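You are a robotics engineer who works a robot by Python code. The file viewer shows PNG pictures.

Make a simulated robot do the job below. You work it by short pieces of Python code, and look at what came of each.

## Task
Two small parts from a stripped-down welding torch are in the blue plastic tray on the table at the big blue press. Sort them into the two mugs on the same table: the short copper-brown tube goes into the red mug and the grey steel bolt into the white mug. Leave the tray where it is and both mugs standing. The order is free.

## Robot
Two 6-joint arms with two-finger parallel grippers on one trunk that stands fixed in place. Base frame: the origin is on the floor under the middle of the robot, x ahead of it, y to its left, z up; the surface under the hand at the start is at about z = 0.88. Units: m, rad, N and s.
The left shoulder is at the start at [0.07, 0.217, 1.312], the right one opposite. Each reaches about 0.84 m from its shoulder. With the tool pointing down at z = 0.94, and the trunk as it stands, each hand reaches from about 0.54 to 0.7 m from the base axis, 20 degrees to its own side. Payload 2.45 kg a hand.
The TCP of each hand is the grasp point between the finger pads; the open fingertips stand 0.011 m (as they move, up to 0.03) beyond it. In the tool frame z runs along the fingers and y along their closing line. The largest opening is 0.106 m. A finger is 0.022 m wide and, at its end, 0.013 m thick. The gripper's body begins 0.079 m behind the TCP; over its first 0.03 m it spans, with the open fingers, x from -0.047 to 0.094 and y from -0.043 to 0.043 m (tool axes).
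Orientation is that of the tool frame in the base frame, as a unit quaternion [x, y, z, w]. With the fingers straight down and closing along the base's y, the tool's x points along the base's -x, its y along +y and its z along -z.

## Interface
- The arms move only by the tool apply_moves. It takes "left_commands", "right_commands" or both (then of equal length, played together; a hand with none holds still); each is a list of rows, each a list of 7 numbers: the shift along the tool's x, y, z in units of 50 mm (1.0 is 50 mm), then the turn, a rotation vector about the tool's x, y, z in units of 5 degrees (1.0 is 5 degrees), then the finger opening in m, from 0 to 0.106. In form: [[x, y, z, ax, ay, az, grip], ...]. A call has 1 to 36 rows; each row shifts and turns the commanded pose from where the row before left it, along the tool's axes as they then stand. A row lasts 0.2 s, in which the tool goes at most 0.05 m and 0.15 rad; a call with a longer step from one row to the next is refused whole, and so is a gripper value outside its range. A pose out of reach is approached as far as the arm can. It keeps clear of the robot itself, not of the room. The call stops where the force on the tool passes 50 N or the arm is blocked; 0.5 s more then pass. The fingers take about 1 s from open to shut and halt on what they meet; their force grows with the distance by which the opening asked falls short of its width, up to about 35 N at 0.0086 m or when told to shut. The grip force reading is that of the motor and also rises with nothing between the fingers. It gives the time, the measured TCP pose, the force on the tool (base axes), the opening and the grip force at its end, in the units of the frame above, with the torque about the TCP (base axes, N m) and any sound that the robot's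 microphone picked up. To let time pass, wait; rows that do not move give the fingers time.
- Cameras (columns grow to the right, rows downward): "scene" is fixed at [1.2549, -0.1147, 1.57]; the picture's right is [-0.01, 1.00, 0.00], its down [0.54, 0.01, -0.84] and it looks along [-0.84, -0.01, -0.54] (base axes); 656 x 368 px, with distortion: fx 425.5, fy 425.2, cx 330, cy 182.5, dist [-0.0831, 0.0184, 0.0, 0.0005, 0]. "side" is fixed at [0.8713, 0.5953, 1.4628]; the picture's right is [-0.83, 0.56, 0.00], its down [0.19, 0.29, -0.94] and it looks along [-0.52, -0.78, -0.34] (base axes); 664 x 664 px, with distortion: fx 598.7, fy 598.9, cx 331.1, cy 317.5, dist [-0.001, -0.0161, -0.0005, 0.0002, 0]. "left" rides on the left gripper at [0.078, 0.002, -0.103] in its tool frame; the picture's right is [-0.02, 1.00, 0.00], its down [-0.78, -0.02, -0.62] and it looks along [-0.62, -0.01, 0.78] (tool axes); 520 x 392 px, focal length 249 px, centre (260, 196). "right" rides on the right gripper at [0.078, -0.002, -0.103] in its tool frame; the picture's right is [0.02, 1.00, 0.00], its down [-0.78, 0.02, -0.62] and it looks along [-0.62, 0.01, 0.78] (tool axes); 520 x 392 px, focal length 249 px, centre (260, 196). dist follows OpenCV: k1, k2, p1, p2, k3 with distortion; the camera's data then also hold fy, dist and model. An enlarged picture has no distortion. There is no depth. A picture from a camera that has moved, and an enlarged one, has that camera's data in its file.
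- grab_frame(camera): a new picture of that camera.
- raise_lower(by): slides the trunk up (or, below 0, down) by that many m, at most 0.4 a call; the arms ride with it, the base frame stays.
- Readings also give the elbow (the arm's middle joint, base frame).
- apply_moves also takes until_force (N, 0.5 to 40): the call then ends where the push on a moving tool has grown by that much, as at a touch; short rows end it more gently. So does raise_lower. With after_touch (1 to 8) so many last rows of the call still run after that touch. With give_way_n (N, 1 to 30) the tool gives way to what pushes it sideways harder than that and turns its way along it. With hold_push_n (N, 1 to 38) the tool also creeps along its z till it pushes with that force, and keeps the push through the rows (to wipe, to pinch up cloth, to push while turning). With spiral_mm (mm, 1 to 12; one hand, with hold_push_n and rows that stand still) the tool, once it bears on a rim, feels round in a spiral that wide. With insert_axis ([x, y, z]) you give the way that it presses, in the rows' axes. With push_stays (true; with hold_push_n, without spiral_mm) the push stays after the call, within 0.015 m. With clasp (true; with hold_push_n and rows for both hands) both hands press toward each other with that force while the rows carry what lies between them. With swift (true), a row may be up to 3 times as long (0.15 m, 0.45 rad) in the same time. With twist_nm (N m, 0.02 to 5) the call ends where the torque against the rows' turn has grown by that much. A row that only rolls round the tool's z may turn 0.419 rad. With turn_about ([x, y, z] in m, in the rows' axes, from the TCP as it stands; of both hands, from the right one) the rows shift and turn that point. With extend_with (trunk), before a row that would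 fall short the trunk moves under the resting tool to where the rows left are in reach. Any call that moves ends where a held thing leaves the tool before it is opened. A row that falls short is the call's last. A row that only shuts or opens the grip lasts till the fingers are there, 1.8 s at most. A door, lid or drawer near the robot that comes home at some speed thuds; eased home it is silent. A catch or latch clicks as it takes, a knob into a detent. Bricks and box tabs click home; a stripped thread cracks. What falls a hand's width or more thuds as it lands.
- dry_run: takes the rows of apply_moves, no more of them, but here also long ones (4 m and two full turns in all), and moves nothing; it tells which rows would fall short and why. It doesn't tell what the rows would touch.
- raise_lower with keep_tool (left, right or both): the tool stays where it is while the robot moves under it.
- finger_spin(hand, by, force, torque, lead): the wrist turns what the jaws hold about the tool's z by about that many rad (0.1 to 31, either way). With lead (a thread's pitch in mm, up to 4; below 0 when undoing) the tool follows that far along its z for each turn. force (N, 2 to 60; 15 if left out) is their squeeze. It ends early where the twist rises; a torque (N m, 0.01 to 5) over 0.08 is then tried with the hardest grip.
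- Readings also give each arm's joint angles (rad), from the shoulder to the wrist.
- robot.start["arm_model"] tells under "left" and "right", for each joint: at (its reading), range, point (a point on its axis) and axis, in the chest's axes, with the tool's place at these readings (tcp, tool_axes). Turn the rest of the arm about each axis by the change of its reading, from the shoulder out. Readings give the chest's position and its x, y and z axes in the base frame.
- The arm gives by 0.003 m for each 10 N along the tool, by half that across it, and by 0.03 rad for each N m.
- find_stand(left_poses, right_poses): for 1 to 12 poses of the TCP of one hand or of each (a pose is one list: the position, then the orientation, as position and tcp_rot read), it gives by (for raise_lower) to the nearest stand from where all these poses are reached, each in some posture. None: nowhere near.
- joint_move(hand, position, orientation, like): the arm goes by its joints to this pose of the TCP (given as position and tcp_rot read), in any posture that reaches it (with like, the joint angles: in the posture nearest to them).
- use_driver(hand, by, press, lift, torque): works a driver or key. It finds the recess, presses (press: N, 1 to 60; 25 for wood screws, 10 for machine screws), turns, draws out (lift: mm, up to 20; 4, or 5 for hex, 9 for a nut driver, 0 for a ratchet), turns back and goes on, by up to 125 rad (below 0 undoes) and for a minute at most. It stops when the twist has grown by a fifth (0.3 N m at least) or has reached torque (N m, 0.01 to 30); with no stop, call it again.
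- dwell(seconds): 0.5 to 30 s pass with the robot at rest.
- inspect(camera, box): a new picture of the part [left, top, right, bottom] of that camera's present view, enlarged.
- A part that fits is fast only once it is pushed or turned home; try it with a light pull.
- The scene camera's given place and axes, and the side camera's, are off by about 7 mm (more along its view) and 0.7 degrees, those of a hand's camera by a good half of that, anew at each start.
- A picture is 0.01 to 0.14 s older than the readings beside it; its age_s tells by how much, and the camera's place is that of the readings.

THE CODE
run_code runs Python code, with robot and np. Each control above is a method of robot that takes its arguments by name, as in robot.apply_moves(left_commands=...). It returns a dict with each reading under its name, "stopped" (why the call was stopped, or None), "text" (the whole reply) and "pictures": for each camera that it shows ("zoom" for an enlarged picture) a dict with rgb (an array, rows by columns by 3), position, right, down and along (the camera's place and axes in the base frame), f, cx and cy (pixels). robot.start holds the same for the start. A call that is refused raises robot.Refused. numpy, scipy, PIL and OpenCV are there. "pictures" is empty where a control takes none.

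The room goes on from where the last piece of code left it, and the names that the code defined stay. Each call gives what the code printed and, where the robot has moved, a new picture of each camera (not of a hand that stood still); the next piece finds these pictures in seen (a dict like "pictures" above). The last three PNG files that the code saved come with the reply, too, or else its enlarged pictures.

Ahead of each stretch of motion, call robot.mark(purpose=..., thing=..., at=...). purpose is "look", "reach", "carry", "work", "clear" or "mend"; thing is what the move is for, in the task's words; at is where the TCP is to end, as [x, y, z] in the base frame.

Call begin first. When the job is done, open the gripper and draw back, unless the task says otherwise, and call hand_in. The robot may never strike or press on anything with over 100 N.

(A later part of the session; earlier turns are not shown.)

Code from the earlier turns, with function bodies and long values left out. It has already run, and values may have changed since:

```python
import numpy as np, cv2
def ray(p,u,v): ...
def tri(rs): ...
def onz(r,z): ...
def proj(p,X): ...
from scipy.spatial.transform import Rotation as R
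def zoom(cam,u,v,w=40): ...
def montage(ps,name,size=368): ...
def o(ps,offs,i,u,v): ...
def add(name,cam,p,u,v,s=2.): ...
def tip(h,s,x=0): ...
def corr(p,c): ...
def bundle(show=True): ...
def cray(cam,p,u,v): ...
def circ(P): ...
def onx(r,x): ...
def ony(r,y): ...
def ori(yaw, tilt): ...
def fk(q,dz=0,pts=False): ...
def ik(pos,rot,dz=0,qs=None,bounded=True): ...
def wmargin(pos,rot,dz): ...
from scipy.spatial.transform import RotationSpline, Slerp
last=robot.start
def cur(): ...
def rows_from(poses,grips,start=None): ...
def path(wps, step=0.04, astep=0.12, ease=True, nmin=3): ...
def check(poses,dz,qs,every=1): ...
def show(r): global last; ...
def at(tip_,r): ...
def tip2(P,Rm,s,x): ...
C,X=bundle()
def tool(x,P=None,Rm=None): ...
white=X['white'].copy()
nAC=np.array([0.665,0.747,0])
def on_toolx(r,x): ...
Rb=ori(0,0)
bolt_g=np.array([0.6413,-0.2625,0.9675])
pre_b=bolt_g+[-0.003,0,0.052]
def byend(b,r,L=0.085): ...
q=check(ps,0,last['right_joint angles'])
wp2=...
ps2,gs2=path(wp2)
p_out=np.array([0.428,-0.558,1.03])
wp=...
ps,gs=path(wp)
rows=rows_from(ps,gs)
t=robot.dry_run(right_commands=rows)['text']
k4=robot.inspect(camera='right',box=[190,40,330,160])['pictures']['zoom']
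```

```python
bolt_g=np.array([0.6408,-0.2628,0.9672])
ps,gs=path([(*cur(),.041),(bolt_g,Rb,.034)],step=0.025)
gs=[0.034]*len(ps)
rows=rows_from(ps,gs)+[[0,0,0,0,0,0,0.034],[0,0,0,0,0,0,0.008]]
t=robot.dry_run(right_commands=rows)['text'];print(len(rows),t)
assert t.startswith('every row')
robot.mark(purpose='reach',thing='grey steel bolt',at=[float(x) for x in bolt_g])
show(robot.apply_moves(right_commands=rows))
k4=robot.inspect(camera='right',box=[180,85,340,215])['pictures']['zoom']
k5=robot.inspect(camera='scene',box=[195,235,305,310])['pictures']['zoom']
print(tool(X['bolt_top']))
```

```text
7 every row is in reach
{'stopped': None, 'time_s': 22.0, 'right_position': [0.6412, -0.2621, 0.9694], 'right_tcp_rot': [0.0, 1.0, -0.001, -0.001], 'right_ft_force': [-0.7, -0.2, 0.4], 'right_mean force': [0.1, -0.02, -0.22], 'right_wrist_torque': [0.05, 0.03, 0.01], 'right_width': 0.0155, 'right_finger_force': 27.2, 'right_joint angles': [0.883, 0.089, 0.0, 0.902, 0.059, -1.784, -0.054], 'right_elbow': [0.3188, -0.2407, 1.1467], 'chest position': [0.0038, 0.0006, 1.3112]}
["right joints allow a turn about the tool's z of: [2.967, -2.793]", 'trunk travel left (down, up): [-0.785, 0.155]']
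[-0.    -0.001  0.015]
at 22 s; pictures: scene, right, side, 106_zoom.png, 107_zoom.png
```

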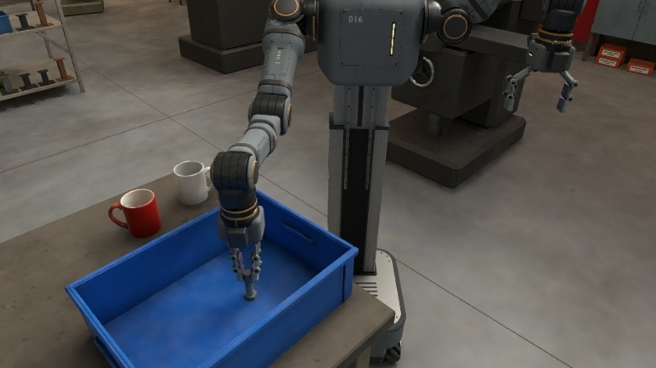

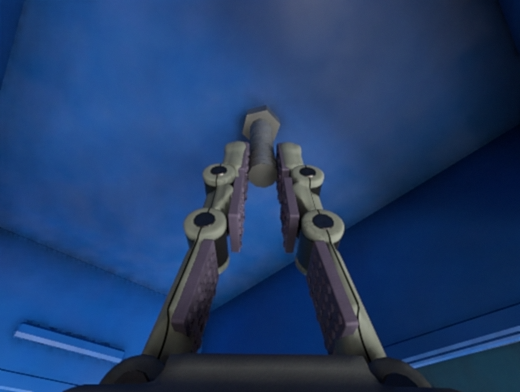

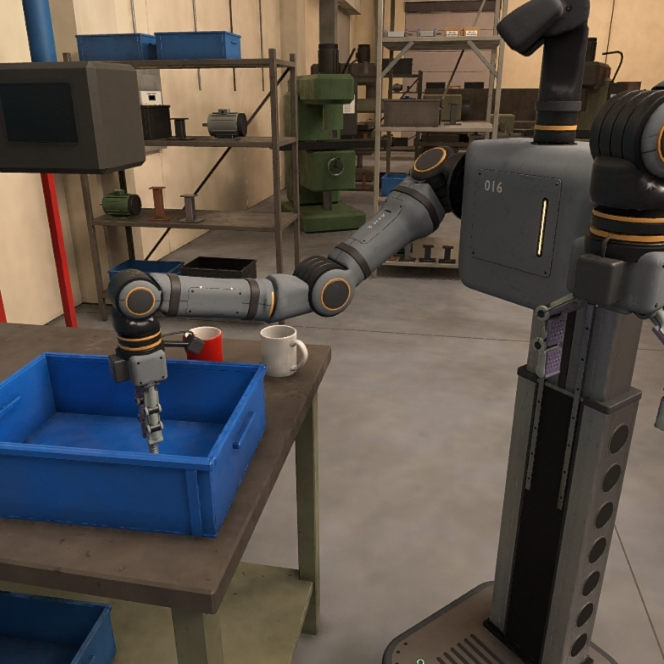

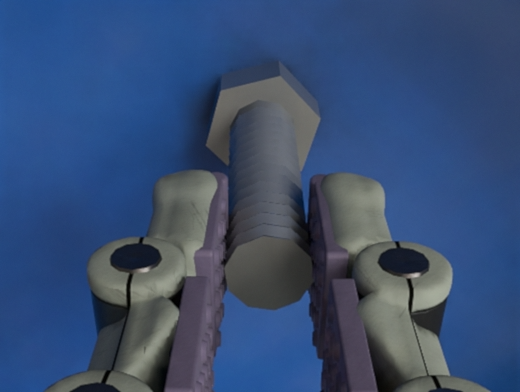

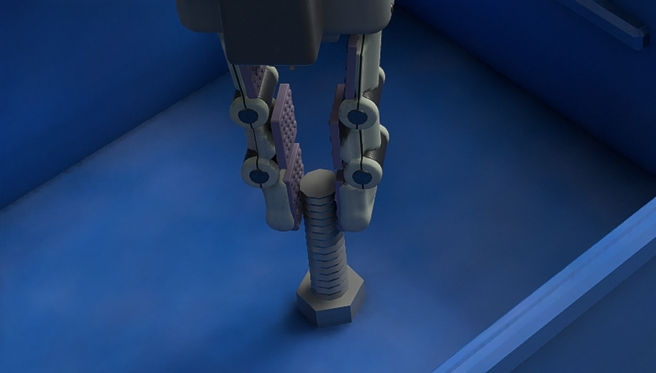

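```python
white=X['white']+[0.002,0.002,0]
robot.mark(purpose='carry',thing='grey steel bolt',at=[float(x) for x in white+[0.004,0,0]])
show(robot.raise_lower(by=0.15))
G=0.008
Rw=ori(12,-21)
wp2=[(*cur(),G),(np.array([0.495,-0.388,1.118]),ori(5,-0.5),G),(byend(white+[0.006,0.001,0.018],Rw,0.086),Rw,G)]
ps,gs=path(wp2);check(ps,0.15,last['right_joint angles'])
for p,r in ps:
    b=p+r.apply([0,0,0.086]);print('bolt end',b,round((b-X['A'])@nAC,3),round(np.linalg.norm((b-white)[:2]),3))
rows=rows_from(ps,gs);t=robot.dry_run(right_commands=rows)['text'];print(len(rows),t)
```

```text
{'stopped': None, 'time_s': 24.6, 'right_position': [0.6425, -0.2619, 1.1172], 'right_tcp_rot': [0.0, 1.0, -0.001, -0.001], 'right_ft_force': [0.1, -0.6, -0.8], 'right_wrist_torque': [0.03, 0.0, 0.01], 'right_width': 0.0155, 'right_finger_force': 27.6, 'right_joint angles': [0.88, 0.089, 0.0, 0.909, 0.058, -1.787, -0.054], 'right_elbow': [0.3185, -0.2442, 1.2942], 'chest position': [0.0051, 0.0009, 1.4614]}
['trunk travel left (down, up): [-0.935, 0.005]']
0 [ 0.635 -0.27   1.117] [ 0.87   0.101  0.     0.913  0.065 -1.787 -0.067] 0.0 lim 0.22 dq 0.01 [0.04, 0.466]
1 [ 0.618 -0.288  1.118] [ 0.795  0.146  0.     1.038  0.104 -1.84  -0.091] 0.0 lim 0.17 dq 0.13 [0.055, 0.416]
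2 [ 0.591 -0.314  1.118] [ 0.696  0.221  0.     1.194  0.177 -1.9   -0.114] 0.0 lim 0.11 dq 0.16 [0.077, 0.347]
3 [ 0.563 -0.339  1.118] [ 0.601  0.306  0.     1.328  0.269 -1.943 -0.123] 0.0 lim 0.06 dq 0.13 [0.098, 0.282]
4 [ 0.534 -0.362  1.118] [ 0.503  0.407  0.     1.448  0.383 -1.967 -0.116] 0.0 lim 0.04 dq 0.12 [0.119, 0.221]
5 [ 0.503 -0.383  1.118] [ 0.397  0.525  0.     1.559  0.522 -1.966 -0.089] 0.0 lim 0.04 dq 0.14 [0.14, 0.165]
6 [ 0.471 -0.402  1.117] [ 0.283  0.66   0.     1.652  0.675 -1.939 -0.05 ] 0.0 lim 0.07 dq 0.15 [0.159, 0.116]
7 [ 0.439 -0.419  1.111] [ 0.176  0.785  0.     1.707  0.803 -1.907 -0.026] 0.0 lim 0.1 dq 0.13 [0.17, 0.083]
8 [ 0.406 -0.435  1.102] [ 0.074  0.891  0.     1.735  0.901 -1.881 -0.018] 0.0 lim 0.13 dq 0.11 [0.176, 0.061]
9 [ 0.373 -0.449  1.091] [-0.022  0.972  0.     1.747  0.967 -1.865 -0.025] 0.0 lim 0.14 dq 0.1 [0.179, 0.047]
10 [ 0.344 -0.459  1.081] [-0.1    1.023  0.     1.751  1.001 -1.861 -0.04 ] 0.0 lim 0.15 dq 0.08 [0.18, 0.039]
11 [ 0.326 -0.465  1.074] [-0.147  1.046  0.     1.751  1.012 -1.863 -0.05 ] 0.0 lim 0.14 dq 0.05 [0.18, 0.036]
12 [ 0.32  -0.467  1.072] [-0.164  1.053  0.     1.751  1.015 -1.864 -0.055] 0.0 lim 0.14 dq 0.02 [0.18, 0.035]
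bolt end [ 0.635 -0.27   1.031] 0.139 0.407
bolt end [ 0.618 -0.288  1.032] 0.113 0.383
bolt end [ 0.591 -0.314  1.032] 0.076 0.347
bolt end [ 0.563 -0.339  1.032] 0.039 0.311
bolt end [ 0.533 -0.362  1.032] 0.002 0.274
bolt end [ 0.502 -0.383  1.032] -0.034 0.237
bolt end [ 0.469 -0.402  1.031] -0.071 0.199
bolt end [ 0.433 -0.42   1.025] -0.108 0.159
bolt end [ 0.395 -0.437  1.017] -0.146 0.117
bolt end [ 0.355 -0.452  1.007] -0.184 0.075
bolt end [ 0.32  -0.464  0.998] -0.217 0.038
bolt end [ 0.298 -0.471  0.993] -0.236 0.015
bolt end [ 0.289 -0.473  0.991] -0.243 0.006
13 every row is in reach
at 25 s; pictures: scene, right, left, side
```

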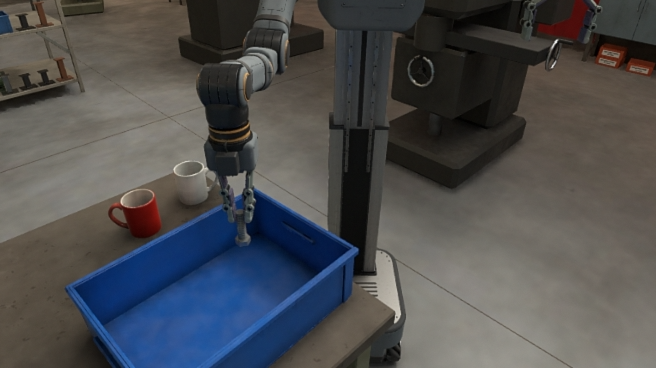

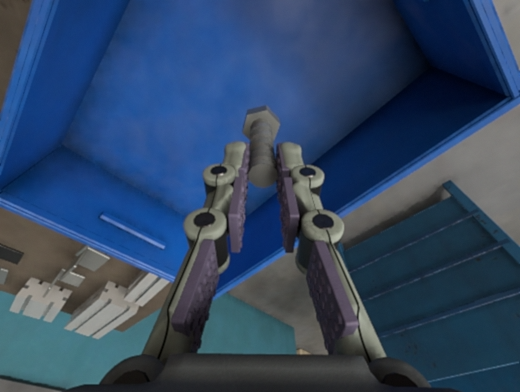

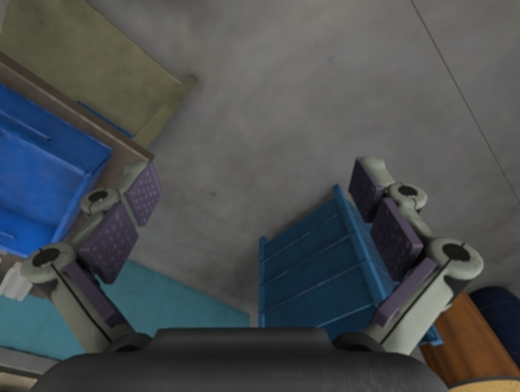

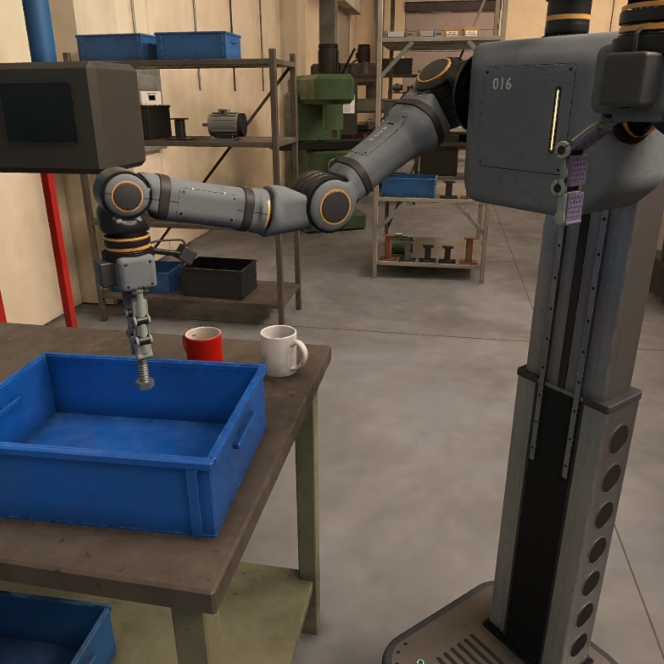

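```python
show(robot.apply_moves(right_commands=rows))
k4=robot.inspect(camera='right',box=[170,35,350,195])['pictures']['zoom']
k5=robot.inspect(camera='scene',box=[130,110,240,210])['pictures']['zoom']
k6=robot.inspect(camera='side',box=[215,260,335,380])['pictures']['zoom']
```

```text
{'stopped': None, 'time_s': 28.3, 'right_position': [0.3194, -0.4662, 1.071], 'right_tcp_rot': [-0.104, 0.979, -0.017, -0.177], 'right_ft_force': [-0.7, 0.6, -2.0], 'right_wrist_torque': [0.01, -0.08, 0.01], 'right_width': 0.0155, 'right_finger_force': 27.6, 'right_joint angles': [-0.194, 1.089, 0.0, 1.768, 1.054, -1.827, -0.037], 'right_elbow': [0.0721, -0.4836, 1.3187], 'chest position': [0.0025, -0.0012, 1.4617]}
["right joints allow a turn about the tool's z of: [2.967, -2.967]", 'trunk travel left (down, up): [-0.935, 0.005]']
at 28 s; pictures: scene, right, side, 113_zoom.png, 114_zoom.png, 115_zoom.png
```

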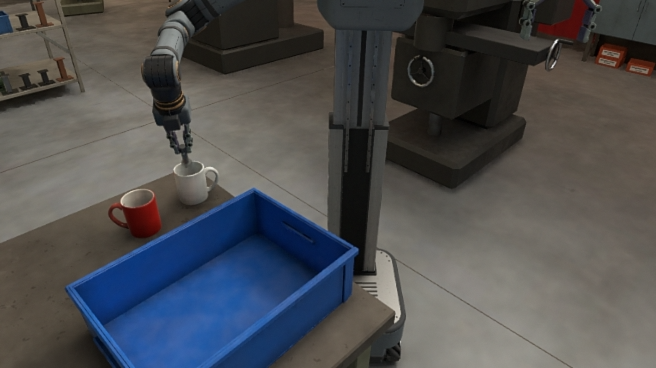

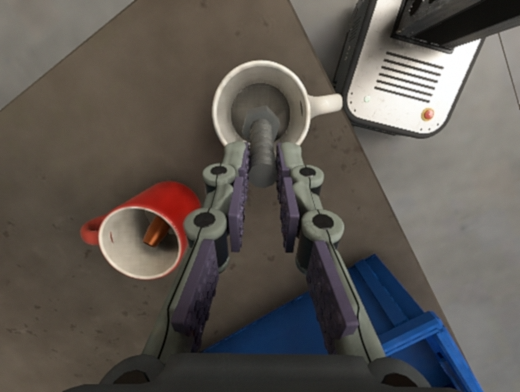

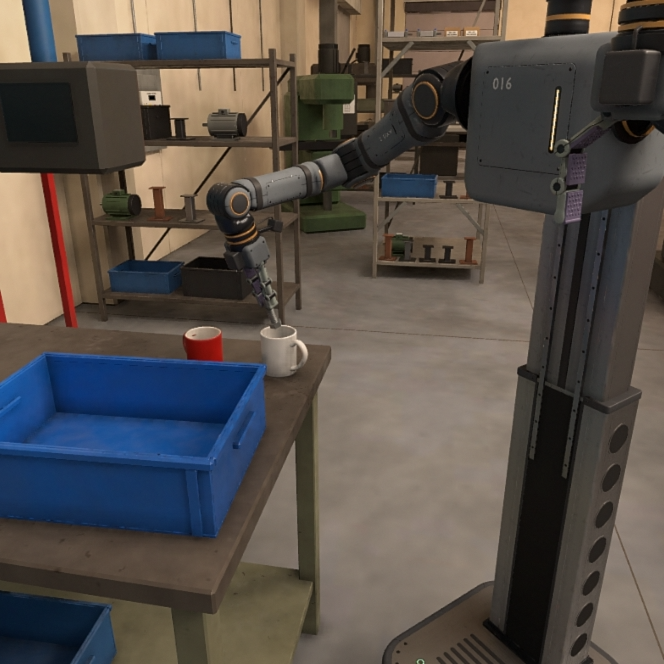

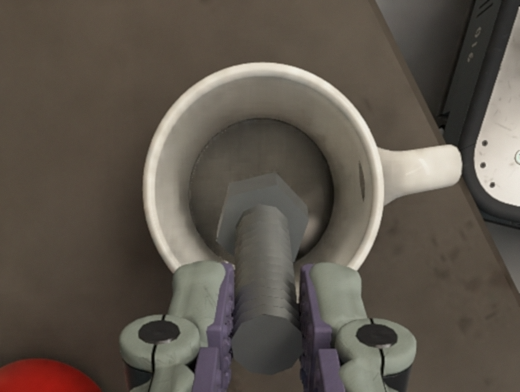

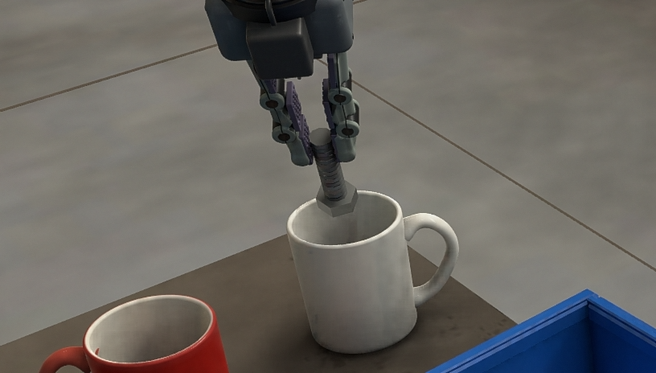

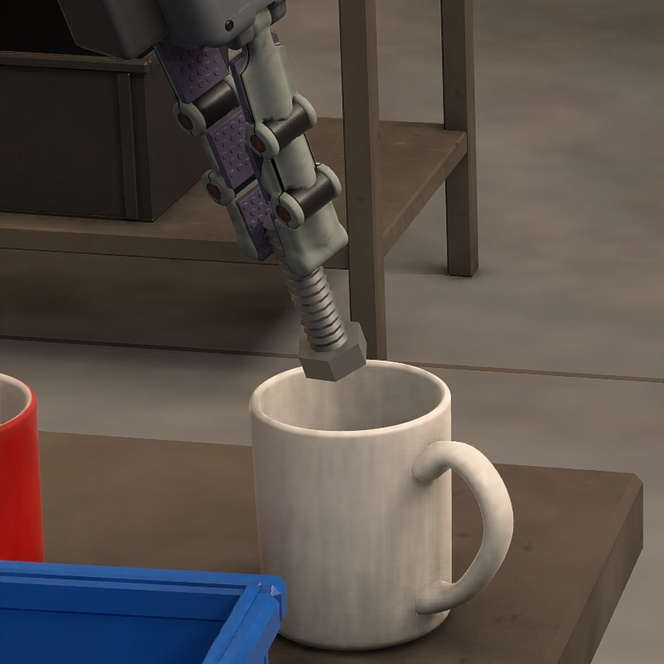

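```python
np.set_printoptions(precision=4)
pts=[(156,195),(162,150),(185,110),(220,85),(262,77),(305,85),(342,112),(366,150),(373,190),(365,233),(170,245)]
for z in (0.969,0.9715,0.974): print(z,circ([onz(cray('right',k4,u,v),z) for u,v in pts]))
for z in (0.884,0.889): print('bottom',z,circ([onz(cray('right',k4,u,v),z) for u,v in [(190,188),(205,146),(260,118),(315,143),(333,190),(320,232),(203,232)]]))
wc=np.r_[circ([onz(cray('right',k4,u,v),0.9725) for u,v in pts])[0],0.9732]
wc=0.7*wc+0.3*white;print(wc)
np.set_printoptions(precision=3)
Rf=ori(12,-7);p_f=wc+[0.002,0.001,0.008]
wp2=[(*cur(),G),(byend(wc+[-0.007,-0.001,-0.035],ori(12,-14),0.086),ori(12,-14),G),(p_f,ori(12,-8),G)]
ps,gs=path(wp2,step=0.02);check(ps,0.15,last['right_joint angles'])
for p,r in ps:
    b=p+r.apply([0,-0.001,0.086]);print('bolt end',b,round(np.linalg.norm((b-wc)[:2]),3),'tcp off',round(np.linalg.norm((p-wc)[:2]),3))
rows=rows_from(ps,gs);t=robot.dry_run(right_commands=rows)['text'];print(len(rows),t)
```

```text
0.969 (array([ 0.2833, -0.4744]), 0.0373)
0.9715 (array([ 0.2833, -0.4744]), 0.0369)
0.974 (array([ 0.2834, -0.4745]), 0.0365)
bottom 0.884 (array([ 0.2823, -0.4753]), 0.0336)
bottom 0.889 (array([ 0.2823, -0.4753]), 0.0331)
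[ 0.2833 -0.4743  0.9732]
0 [ 0.317 -0.467  1.067] [-0.203  1.086  0.     1.761  1.047 -1.808 -0.043] 0.0 lim 0.2 dq 0.02 [0.182, 0.031]
1 [ 0.312 -0.468  1.056] [-0.266  1.127  0.     1.772  1.08  -1.721 -0.027] 0.0 lim 0.29 dq 0.09 [0.184, 0.025]
2 [ 0.304 -0.469  1.041] [-0.356  1.183  0.     1.782  1.119 -1.59  -0.007] 0.0 lim 0.42 dq 0.13 [0.186, 0.019]
3 [ 0.298 -0.471  1.025] [-0.439  1.226  0.     1.785  1.143 -1.464  0.006] 0.0 lim 0.54 dq 0.13 [0.187, 0.015]
4 [ 0.292 -0.472  1.008] [-0.509  1.249  0.     1.782  1.15  -1.35   0.011] 0.0 lim 0.64 dq 0.11 [0.187, 0.013]
5 [ 0.288 -0.473  0.994] [-0.557  1.251  0.     1.775  1.143 -1.261  0.009] 0.0 lim 0.59 dq 0.09 [0.185, 0.013]
6 [ 0.286 -0.473  0.985] [-0.58   1.243  0.     1.768  1.133 -1.213  0.004] 0.0 lim 0.57 dq 0.05 [0.183, 0.014]
7 [ 0.285 -0.473  0.981] [-0.587  1.238  0.     1.764  1.128 -1.196  0.001] 0.0 lim 0.56 dq 0.02 [0.183, 0.014]
bolt end [ 0.288 -0.474  0.986] 0.005 tcp off 0.035
bolt end [ 0.285 -0.474  0.975] 0.001 tcp off 0.029
bolt end [ 0.28  -0.475  0.958] 0.003 tcp off 0.021
bolt end [ 0.277 -0.476  0.941] 0.007 tcp off 0.015
bolt end [ 0.275 -0.477  0.924] 0.009 tcp off 0.009
bolt end [ 0.274 -0.477  0.909] 0.01 tcp off 0.005
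bolt end [ 0.274 -0.477  0.9  ] 0.01 tcp off 0.003
bolt end [ 0.274 -0.477  0.896] 0.01 tcp off 0.002
8 every row is in reach
at 28 s; pictures: scene, side
```

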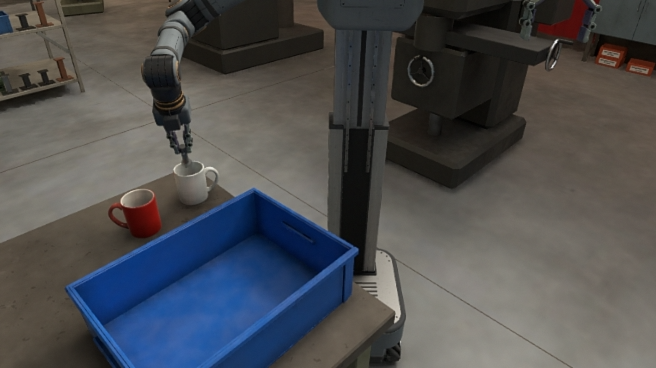

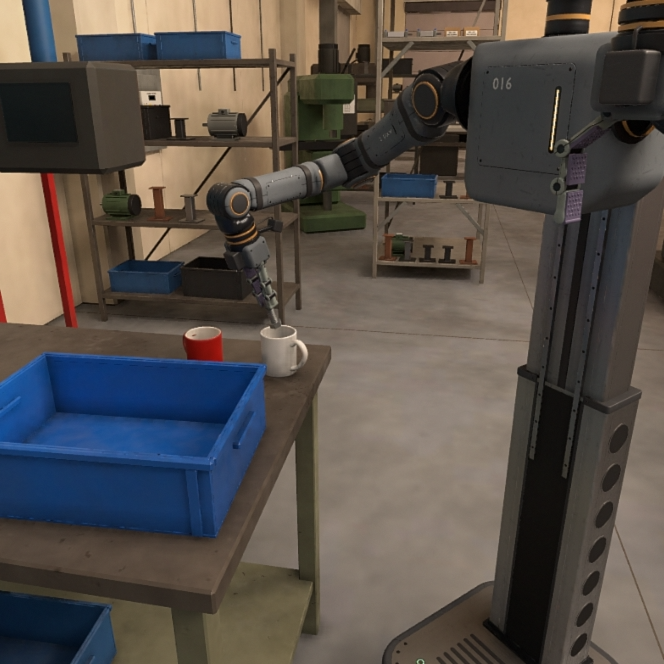

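```python
p_f=wc+[0.002,0.001,0.009]
wp2=[(*cur(),G),(byend(wc+[-0.008,-0.001,-0.035],ori(12,-15.5),0.086),ori(12,-15.5),G),(p_f,ori(12,-9),G)]
ps,gs=path(wp2,step=0.02)
rows=rows_from(ps,gs);t=robot.dry_run(right_commands=rows)['text'];print(len(rows),t)
assert t.startswith('every row')
p_end=wc+[0.001,0.001,-0.008]
robot.mark(purpose='carry',thing='grey steel bolt',at=[float(x) for x in wc+[0.001,0.001,-0.002]])
show(robot.apply_moves(right_commands=rows))
assert last['stopped'] is None and np.linalg.norm(cur()[0]-p_f)<0.005
P,Rm=cur();sl=Slerp([0,1],R.concatenate([Rm,ori(12,-7)]))
ps=[(P+(p_end-P)*u,sl(u)) for u in np.linspace(0,1,8)[1:]]
rows=rows_from(ps,[G]*7);t=robot.dry_run(right_commands=rows)['text'];print(len(rows),t)
assert t.startswith('every row')
show(robot.apply_moves(right_commands=rows,until_force=2.5))
k4=robot.inspect(camera='right',box=[160,70,360,260])['pictures']['zoom']
k5=robot.inspect(camera='scene',box=[130,120,240,215])['pictures']['zoom']
k6=robot.inspect(camera='side',box=[220,270,340,390])['pictures']['zoom']
```

```text
8 every row is in reach
{'stopped': None, 'time_s': 30.4, 'right_position': [0.285, -0.4745, 0.9809], 'right_tcp_rot': [-0.104, 0.991, -0.008, -0.08], 'right_ft_force': [-0.1, 1.2, -0.5], 'right_wrist_torque': [0.01, -0.01, -0.04], 'right_width': 0.0155, 'right_finger_force': 27.6, 'right_joint angles': [-0.581, 1.236, 0.0, 1.765, 1.126, -1.223, 0.0], 'right_elbow': [0.0406, -0.4979, 1.3624], 'chest position': [0.0023, -0.0013, 1.4617]}
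["right joints allow a turn about the tool's z of: [2.967, -2.967]", 'trunk travel left (down, up): [-0.935, 0.005]']
7 every row is in reach
{'stopped': "stopped in row 7 (right hand): the force on the tool changed by as much as was asked; the commanded pose now lies on the row's line, as far along as the tool got", 'time_s': 32.3, 'right_position': [0.2851, -0.4727, 0.9711], 'right_tcp_rot': [-0.104, 0.992, -0.009, -0.064], 'right_ft_force': [0.5, -0.8, 0.2], 'right_wrist_torque': [-0.06, -0.05, -0.04], 'right_width': 0.0155, 'right_finger_force': 27.2, 'right_joint angles': [-0.59, 1.211, 0.0, 1.761, 1.096, -1.183, -0.002], 'right_elbow': [0.0357, -0.494, 1.3589], 'chest position': [0.0028, -0.0017, 1.4616]}
["right joints allow a turn about the tool's z of: [2.967, -2.967]", 'trunk travel left (down, up): [-0.934, 0.006]', "stopped in row 7 (right hand): the force on the tool changed by as much as was asked; the commanded pose now lies on the row's line, as far along as the tool got"]
at 32 s; pictures: scene, right, side, 123_zoom.png, 124_zoom.png, 125_zoom.png
```

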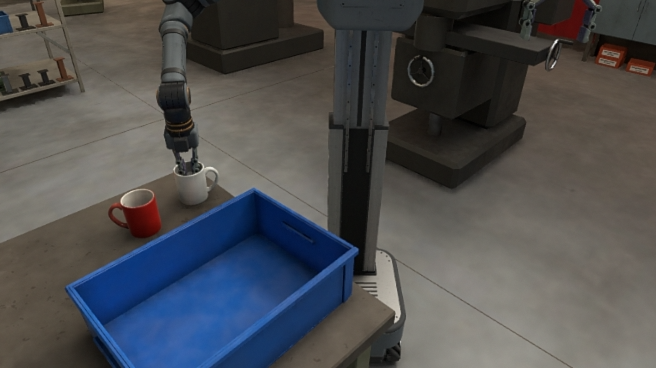

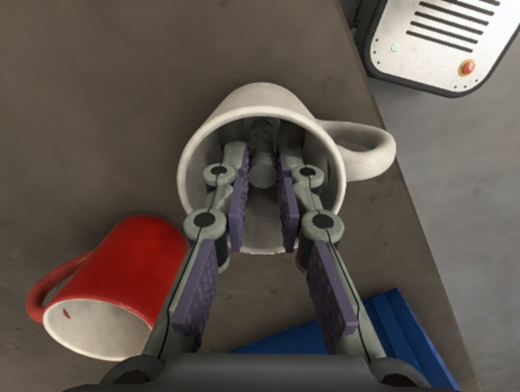

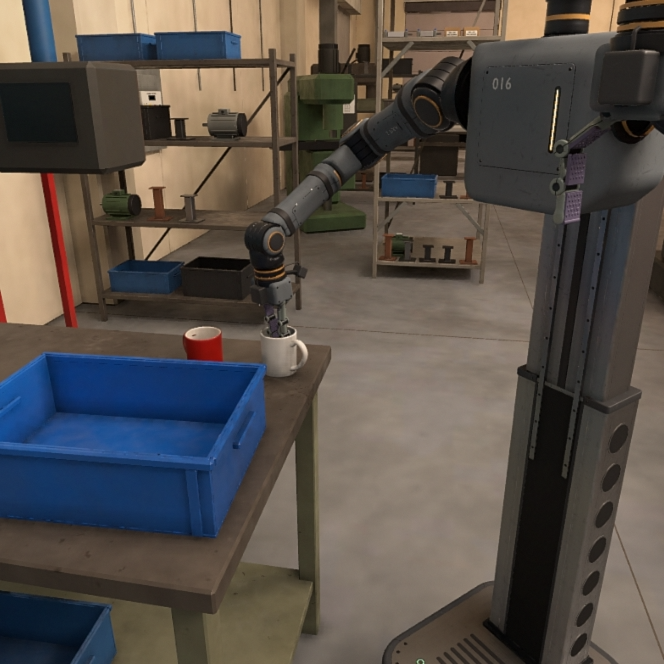

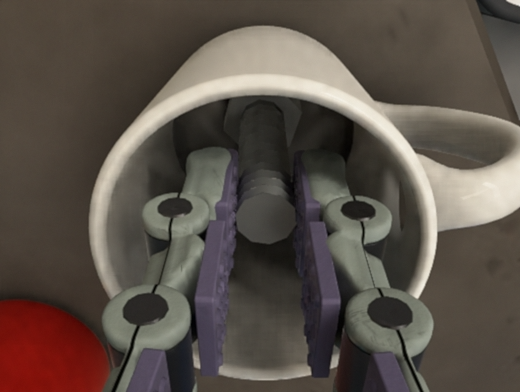

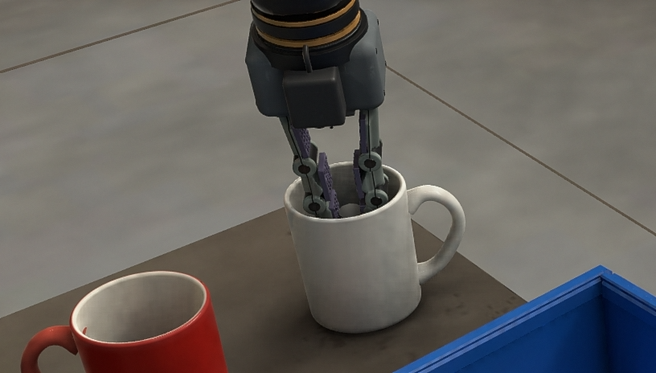

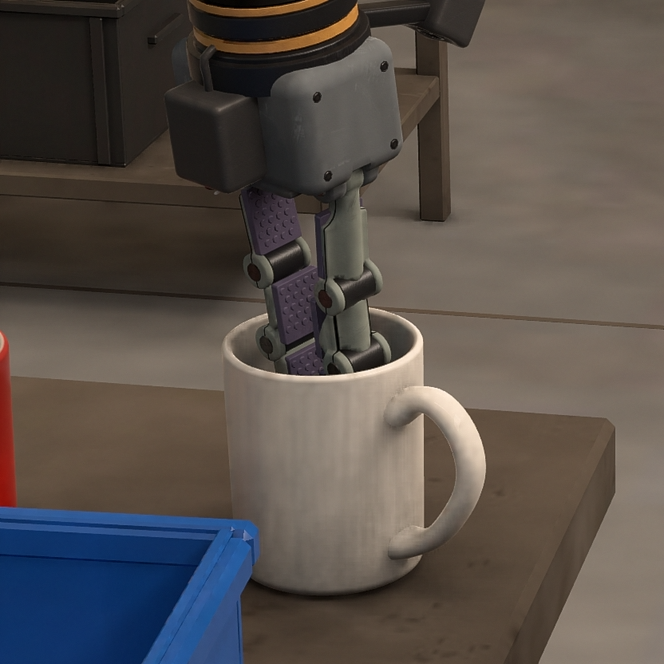

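```python
p_c=np.array([0.37,-0.45,1.11])
wp=[(*cur(),.022),(np.array([0.294,-0.471,1.015]),ori(12,-15),.022),(np.array([0.318,-0.465,1.065]),ori(12,-18),.05),(p_c,ori(12,-13),.106)]
ps,gs=path(wp,step=0.028);check(ps,0.15,last['right_joint angles'])
print(np.round(gs,3))
rows=[[0,0,0,0,0,0,0.022]]+rows_from(ps,gs);t=robot.dry_run(right_commands=rows)['text'];print(len(rows),t)
assert t.startswith('every row')
robot.mark(purpose='clear',thing='grey steel bolt',at=[float(x) for x in p_c])
show(robot.apply_moves(right_commands=rows))
k4=robot.inspect(camera='right',box=[90,0,340,230])['pictures']['zoom']
k5=robot.inspect(camera='scene',box=[100,150,230,245])['pictures']['zoom']
k6=robot.inspect(camera='side',box=[170,305,320,395])['pictures']['zoom']
```

```text
0 [ 0.286 -0.473  0.978] [-0.537  1.171  0.     1.75   1.075 -1.267 -0.022] 0.0 lim 0.61 dq 0.08 [0.18, 0.021]
1 [ 0.289 -0.472  0.996] [-0.474  1.163  0.     1.757  1.078 -1.394 -0.023] 0.0 lim 0.61 dq 0.13 [0.181, 0.022]
2 [ 0.296 -0.471  1.021] [-0.404  1.168  0.     1.771  1.096 -1.523 -0.015] 0.0 lim 0.48 dq 0.13 [0.184, 0.021]
3 [ 0.306 -0.468  1.045] [-0.327  1.162  0.     1.781  1.103 -1.635 -0.011] 0.0 lim 0.37 dq 0.11 [0.186, 0.021]
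4 [ 0.32  -0.465  1.067] [-0.238  1.132  0.     1.784  1.09  -1.741 -0.014] 0.0 lim 0.27 dq 0.11 [0.187, 0.024]
5 [ 0.337 -0.46   1.086] [-0.151  1.097  0.     1.785  1.072 -1.818 -0.02 ] 0.0 lim 0.19 dq 0.09 [0.187, 0.028]
6 [ 0.354 -0.455  1.1  ] [-0.079  1.062  0.     1.783  1.05  -1.861 -0.026] 0.0 lim 0.15 dq 0.07 [0.187, 0.033]
7 [ 0.366 -0.451  1.108] [-0.039  1.041  0.     1.781  1.036 -1.877 -0.03 ] 0.0 lim 0.13 dq 0.04 [0.186, 0.036]
8 [ 0.37 -0.45  1.11] [-0.024  1.033  0.     1.78   1.031 -1.88  -0.031] 0.0 lim 0.13 dq 0.01 [0.186, 0.037]
[0.022 0.022 0.023 0.034 0.052 0.071 0.089 0.101 0.106]
10 every row is in reach
{'stopped': None, 'time_s': 35.3, 'right_position': [0.3704, -0.4494, 1.1105], 'right_tcp_rot': [-0.104, 0.988, -0.011, -0.113], 'right_ft_force': [0.2, 0.1, 0.1], 'right_wrist_torque': [0.01, 0.0, -0.03], 'right_width': 0.1056, 'right_finger_force': 0.0, 'right_joint angles': [-0.037, 1.058, 0.0, 1.791, 1.061, -1.866, -0.017], 'right_elbow': [0.0962, -0.4759, 1.3136], 'chest position': [0.0026, -0.0009, 1.4617]}
["right joints allow a turn about the tool's z of: [2.967, -2.967]", 'trunk travel left (down, up): [-0.934, 0.006]']
at 35 s; pictures: scene, right, side, 129_zoom.png, 130_zoom.png, 131_zoom.png
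```

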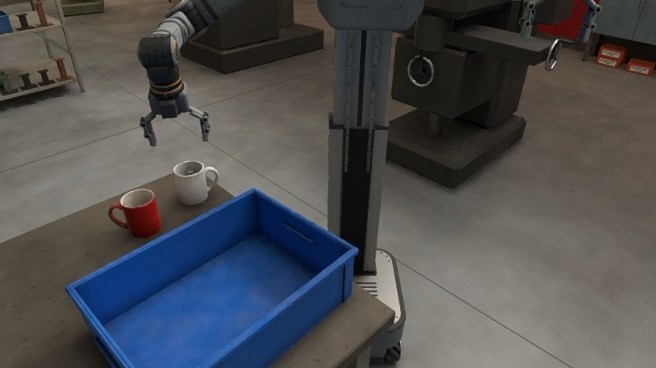

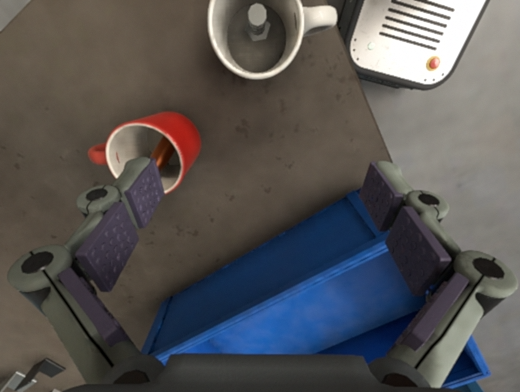

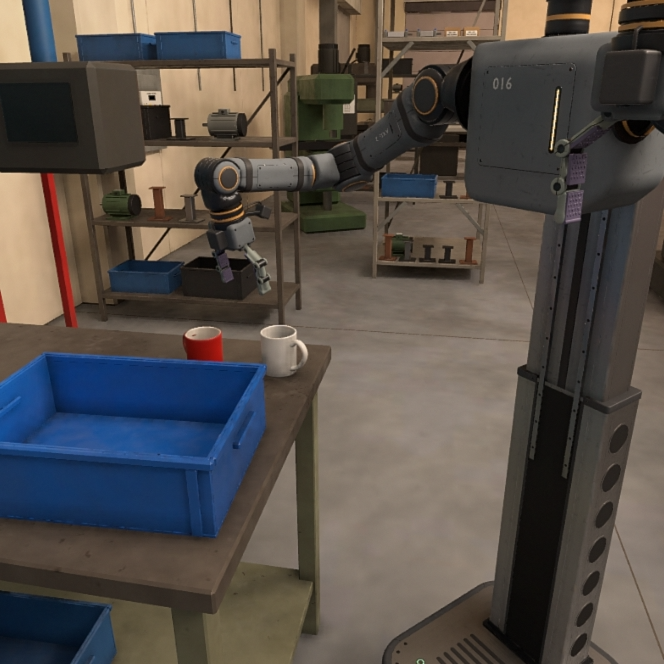

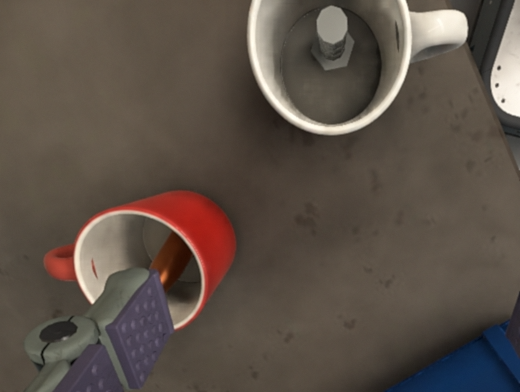

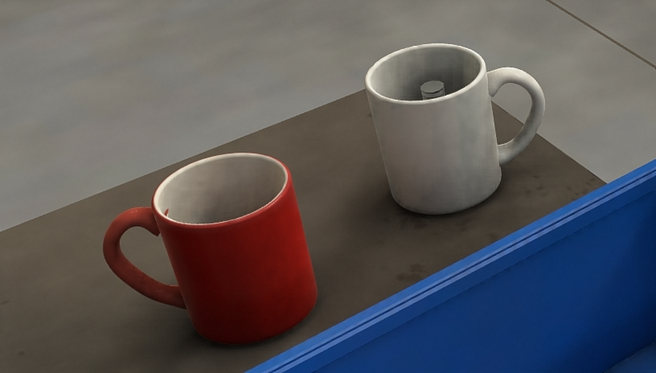

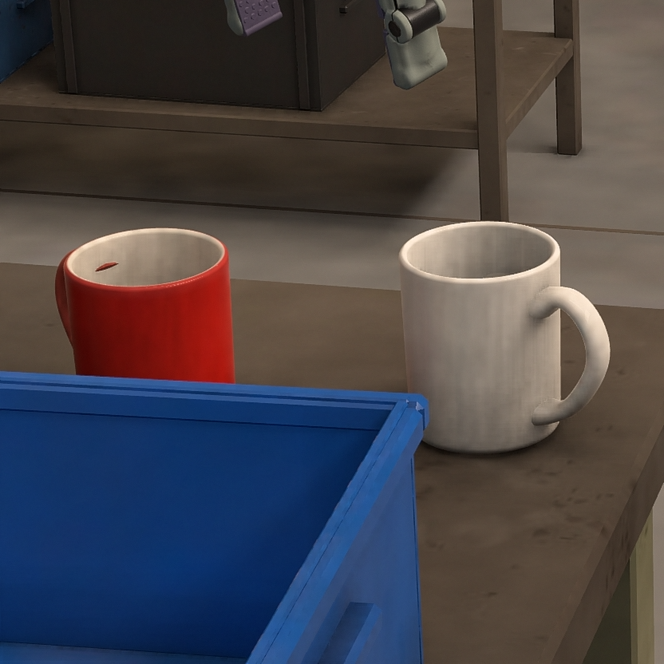

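Request:
hand_in()

```text
Handed in.
```

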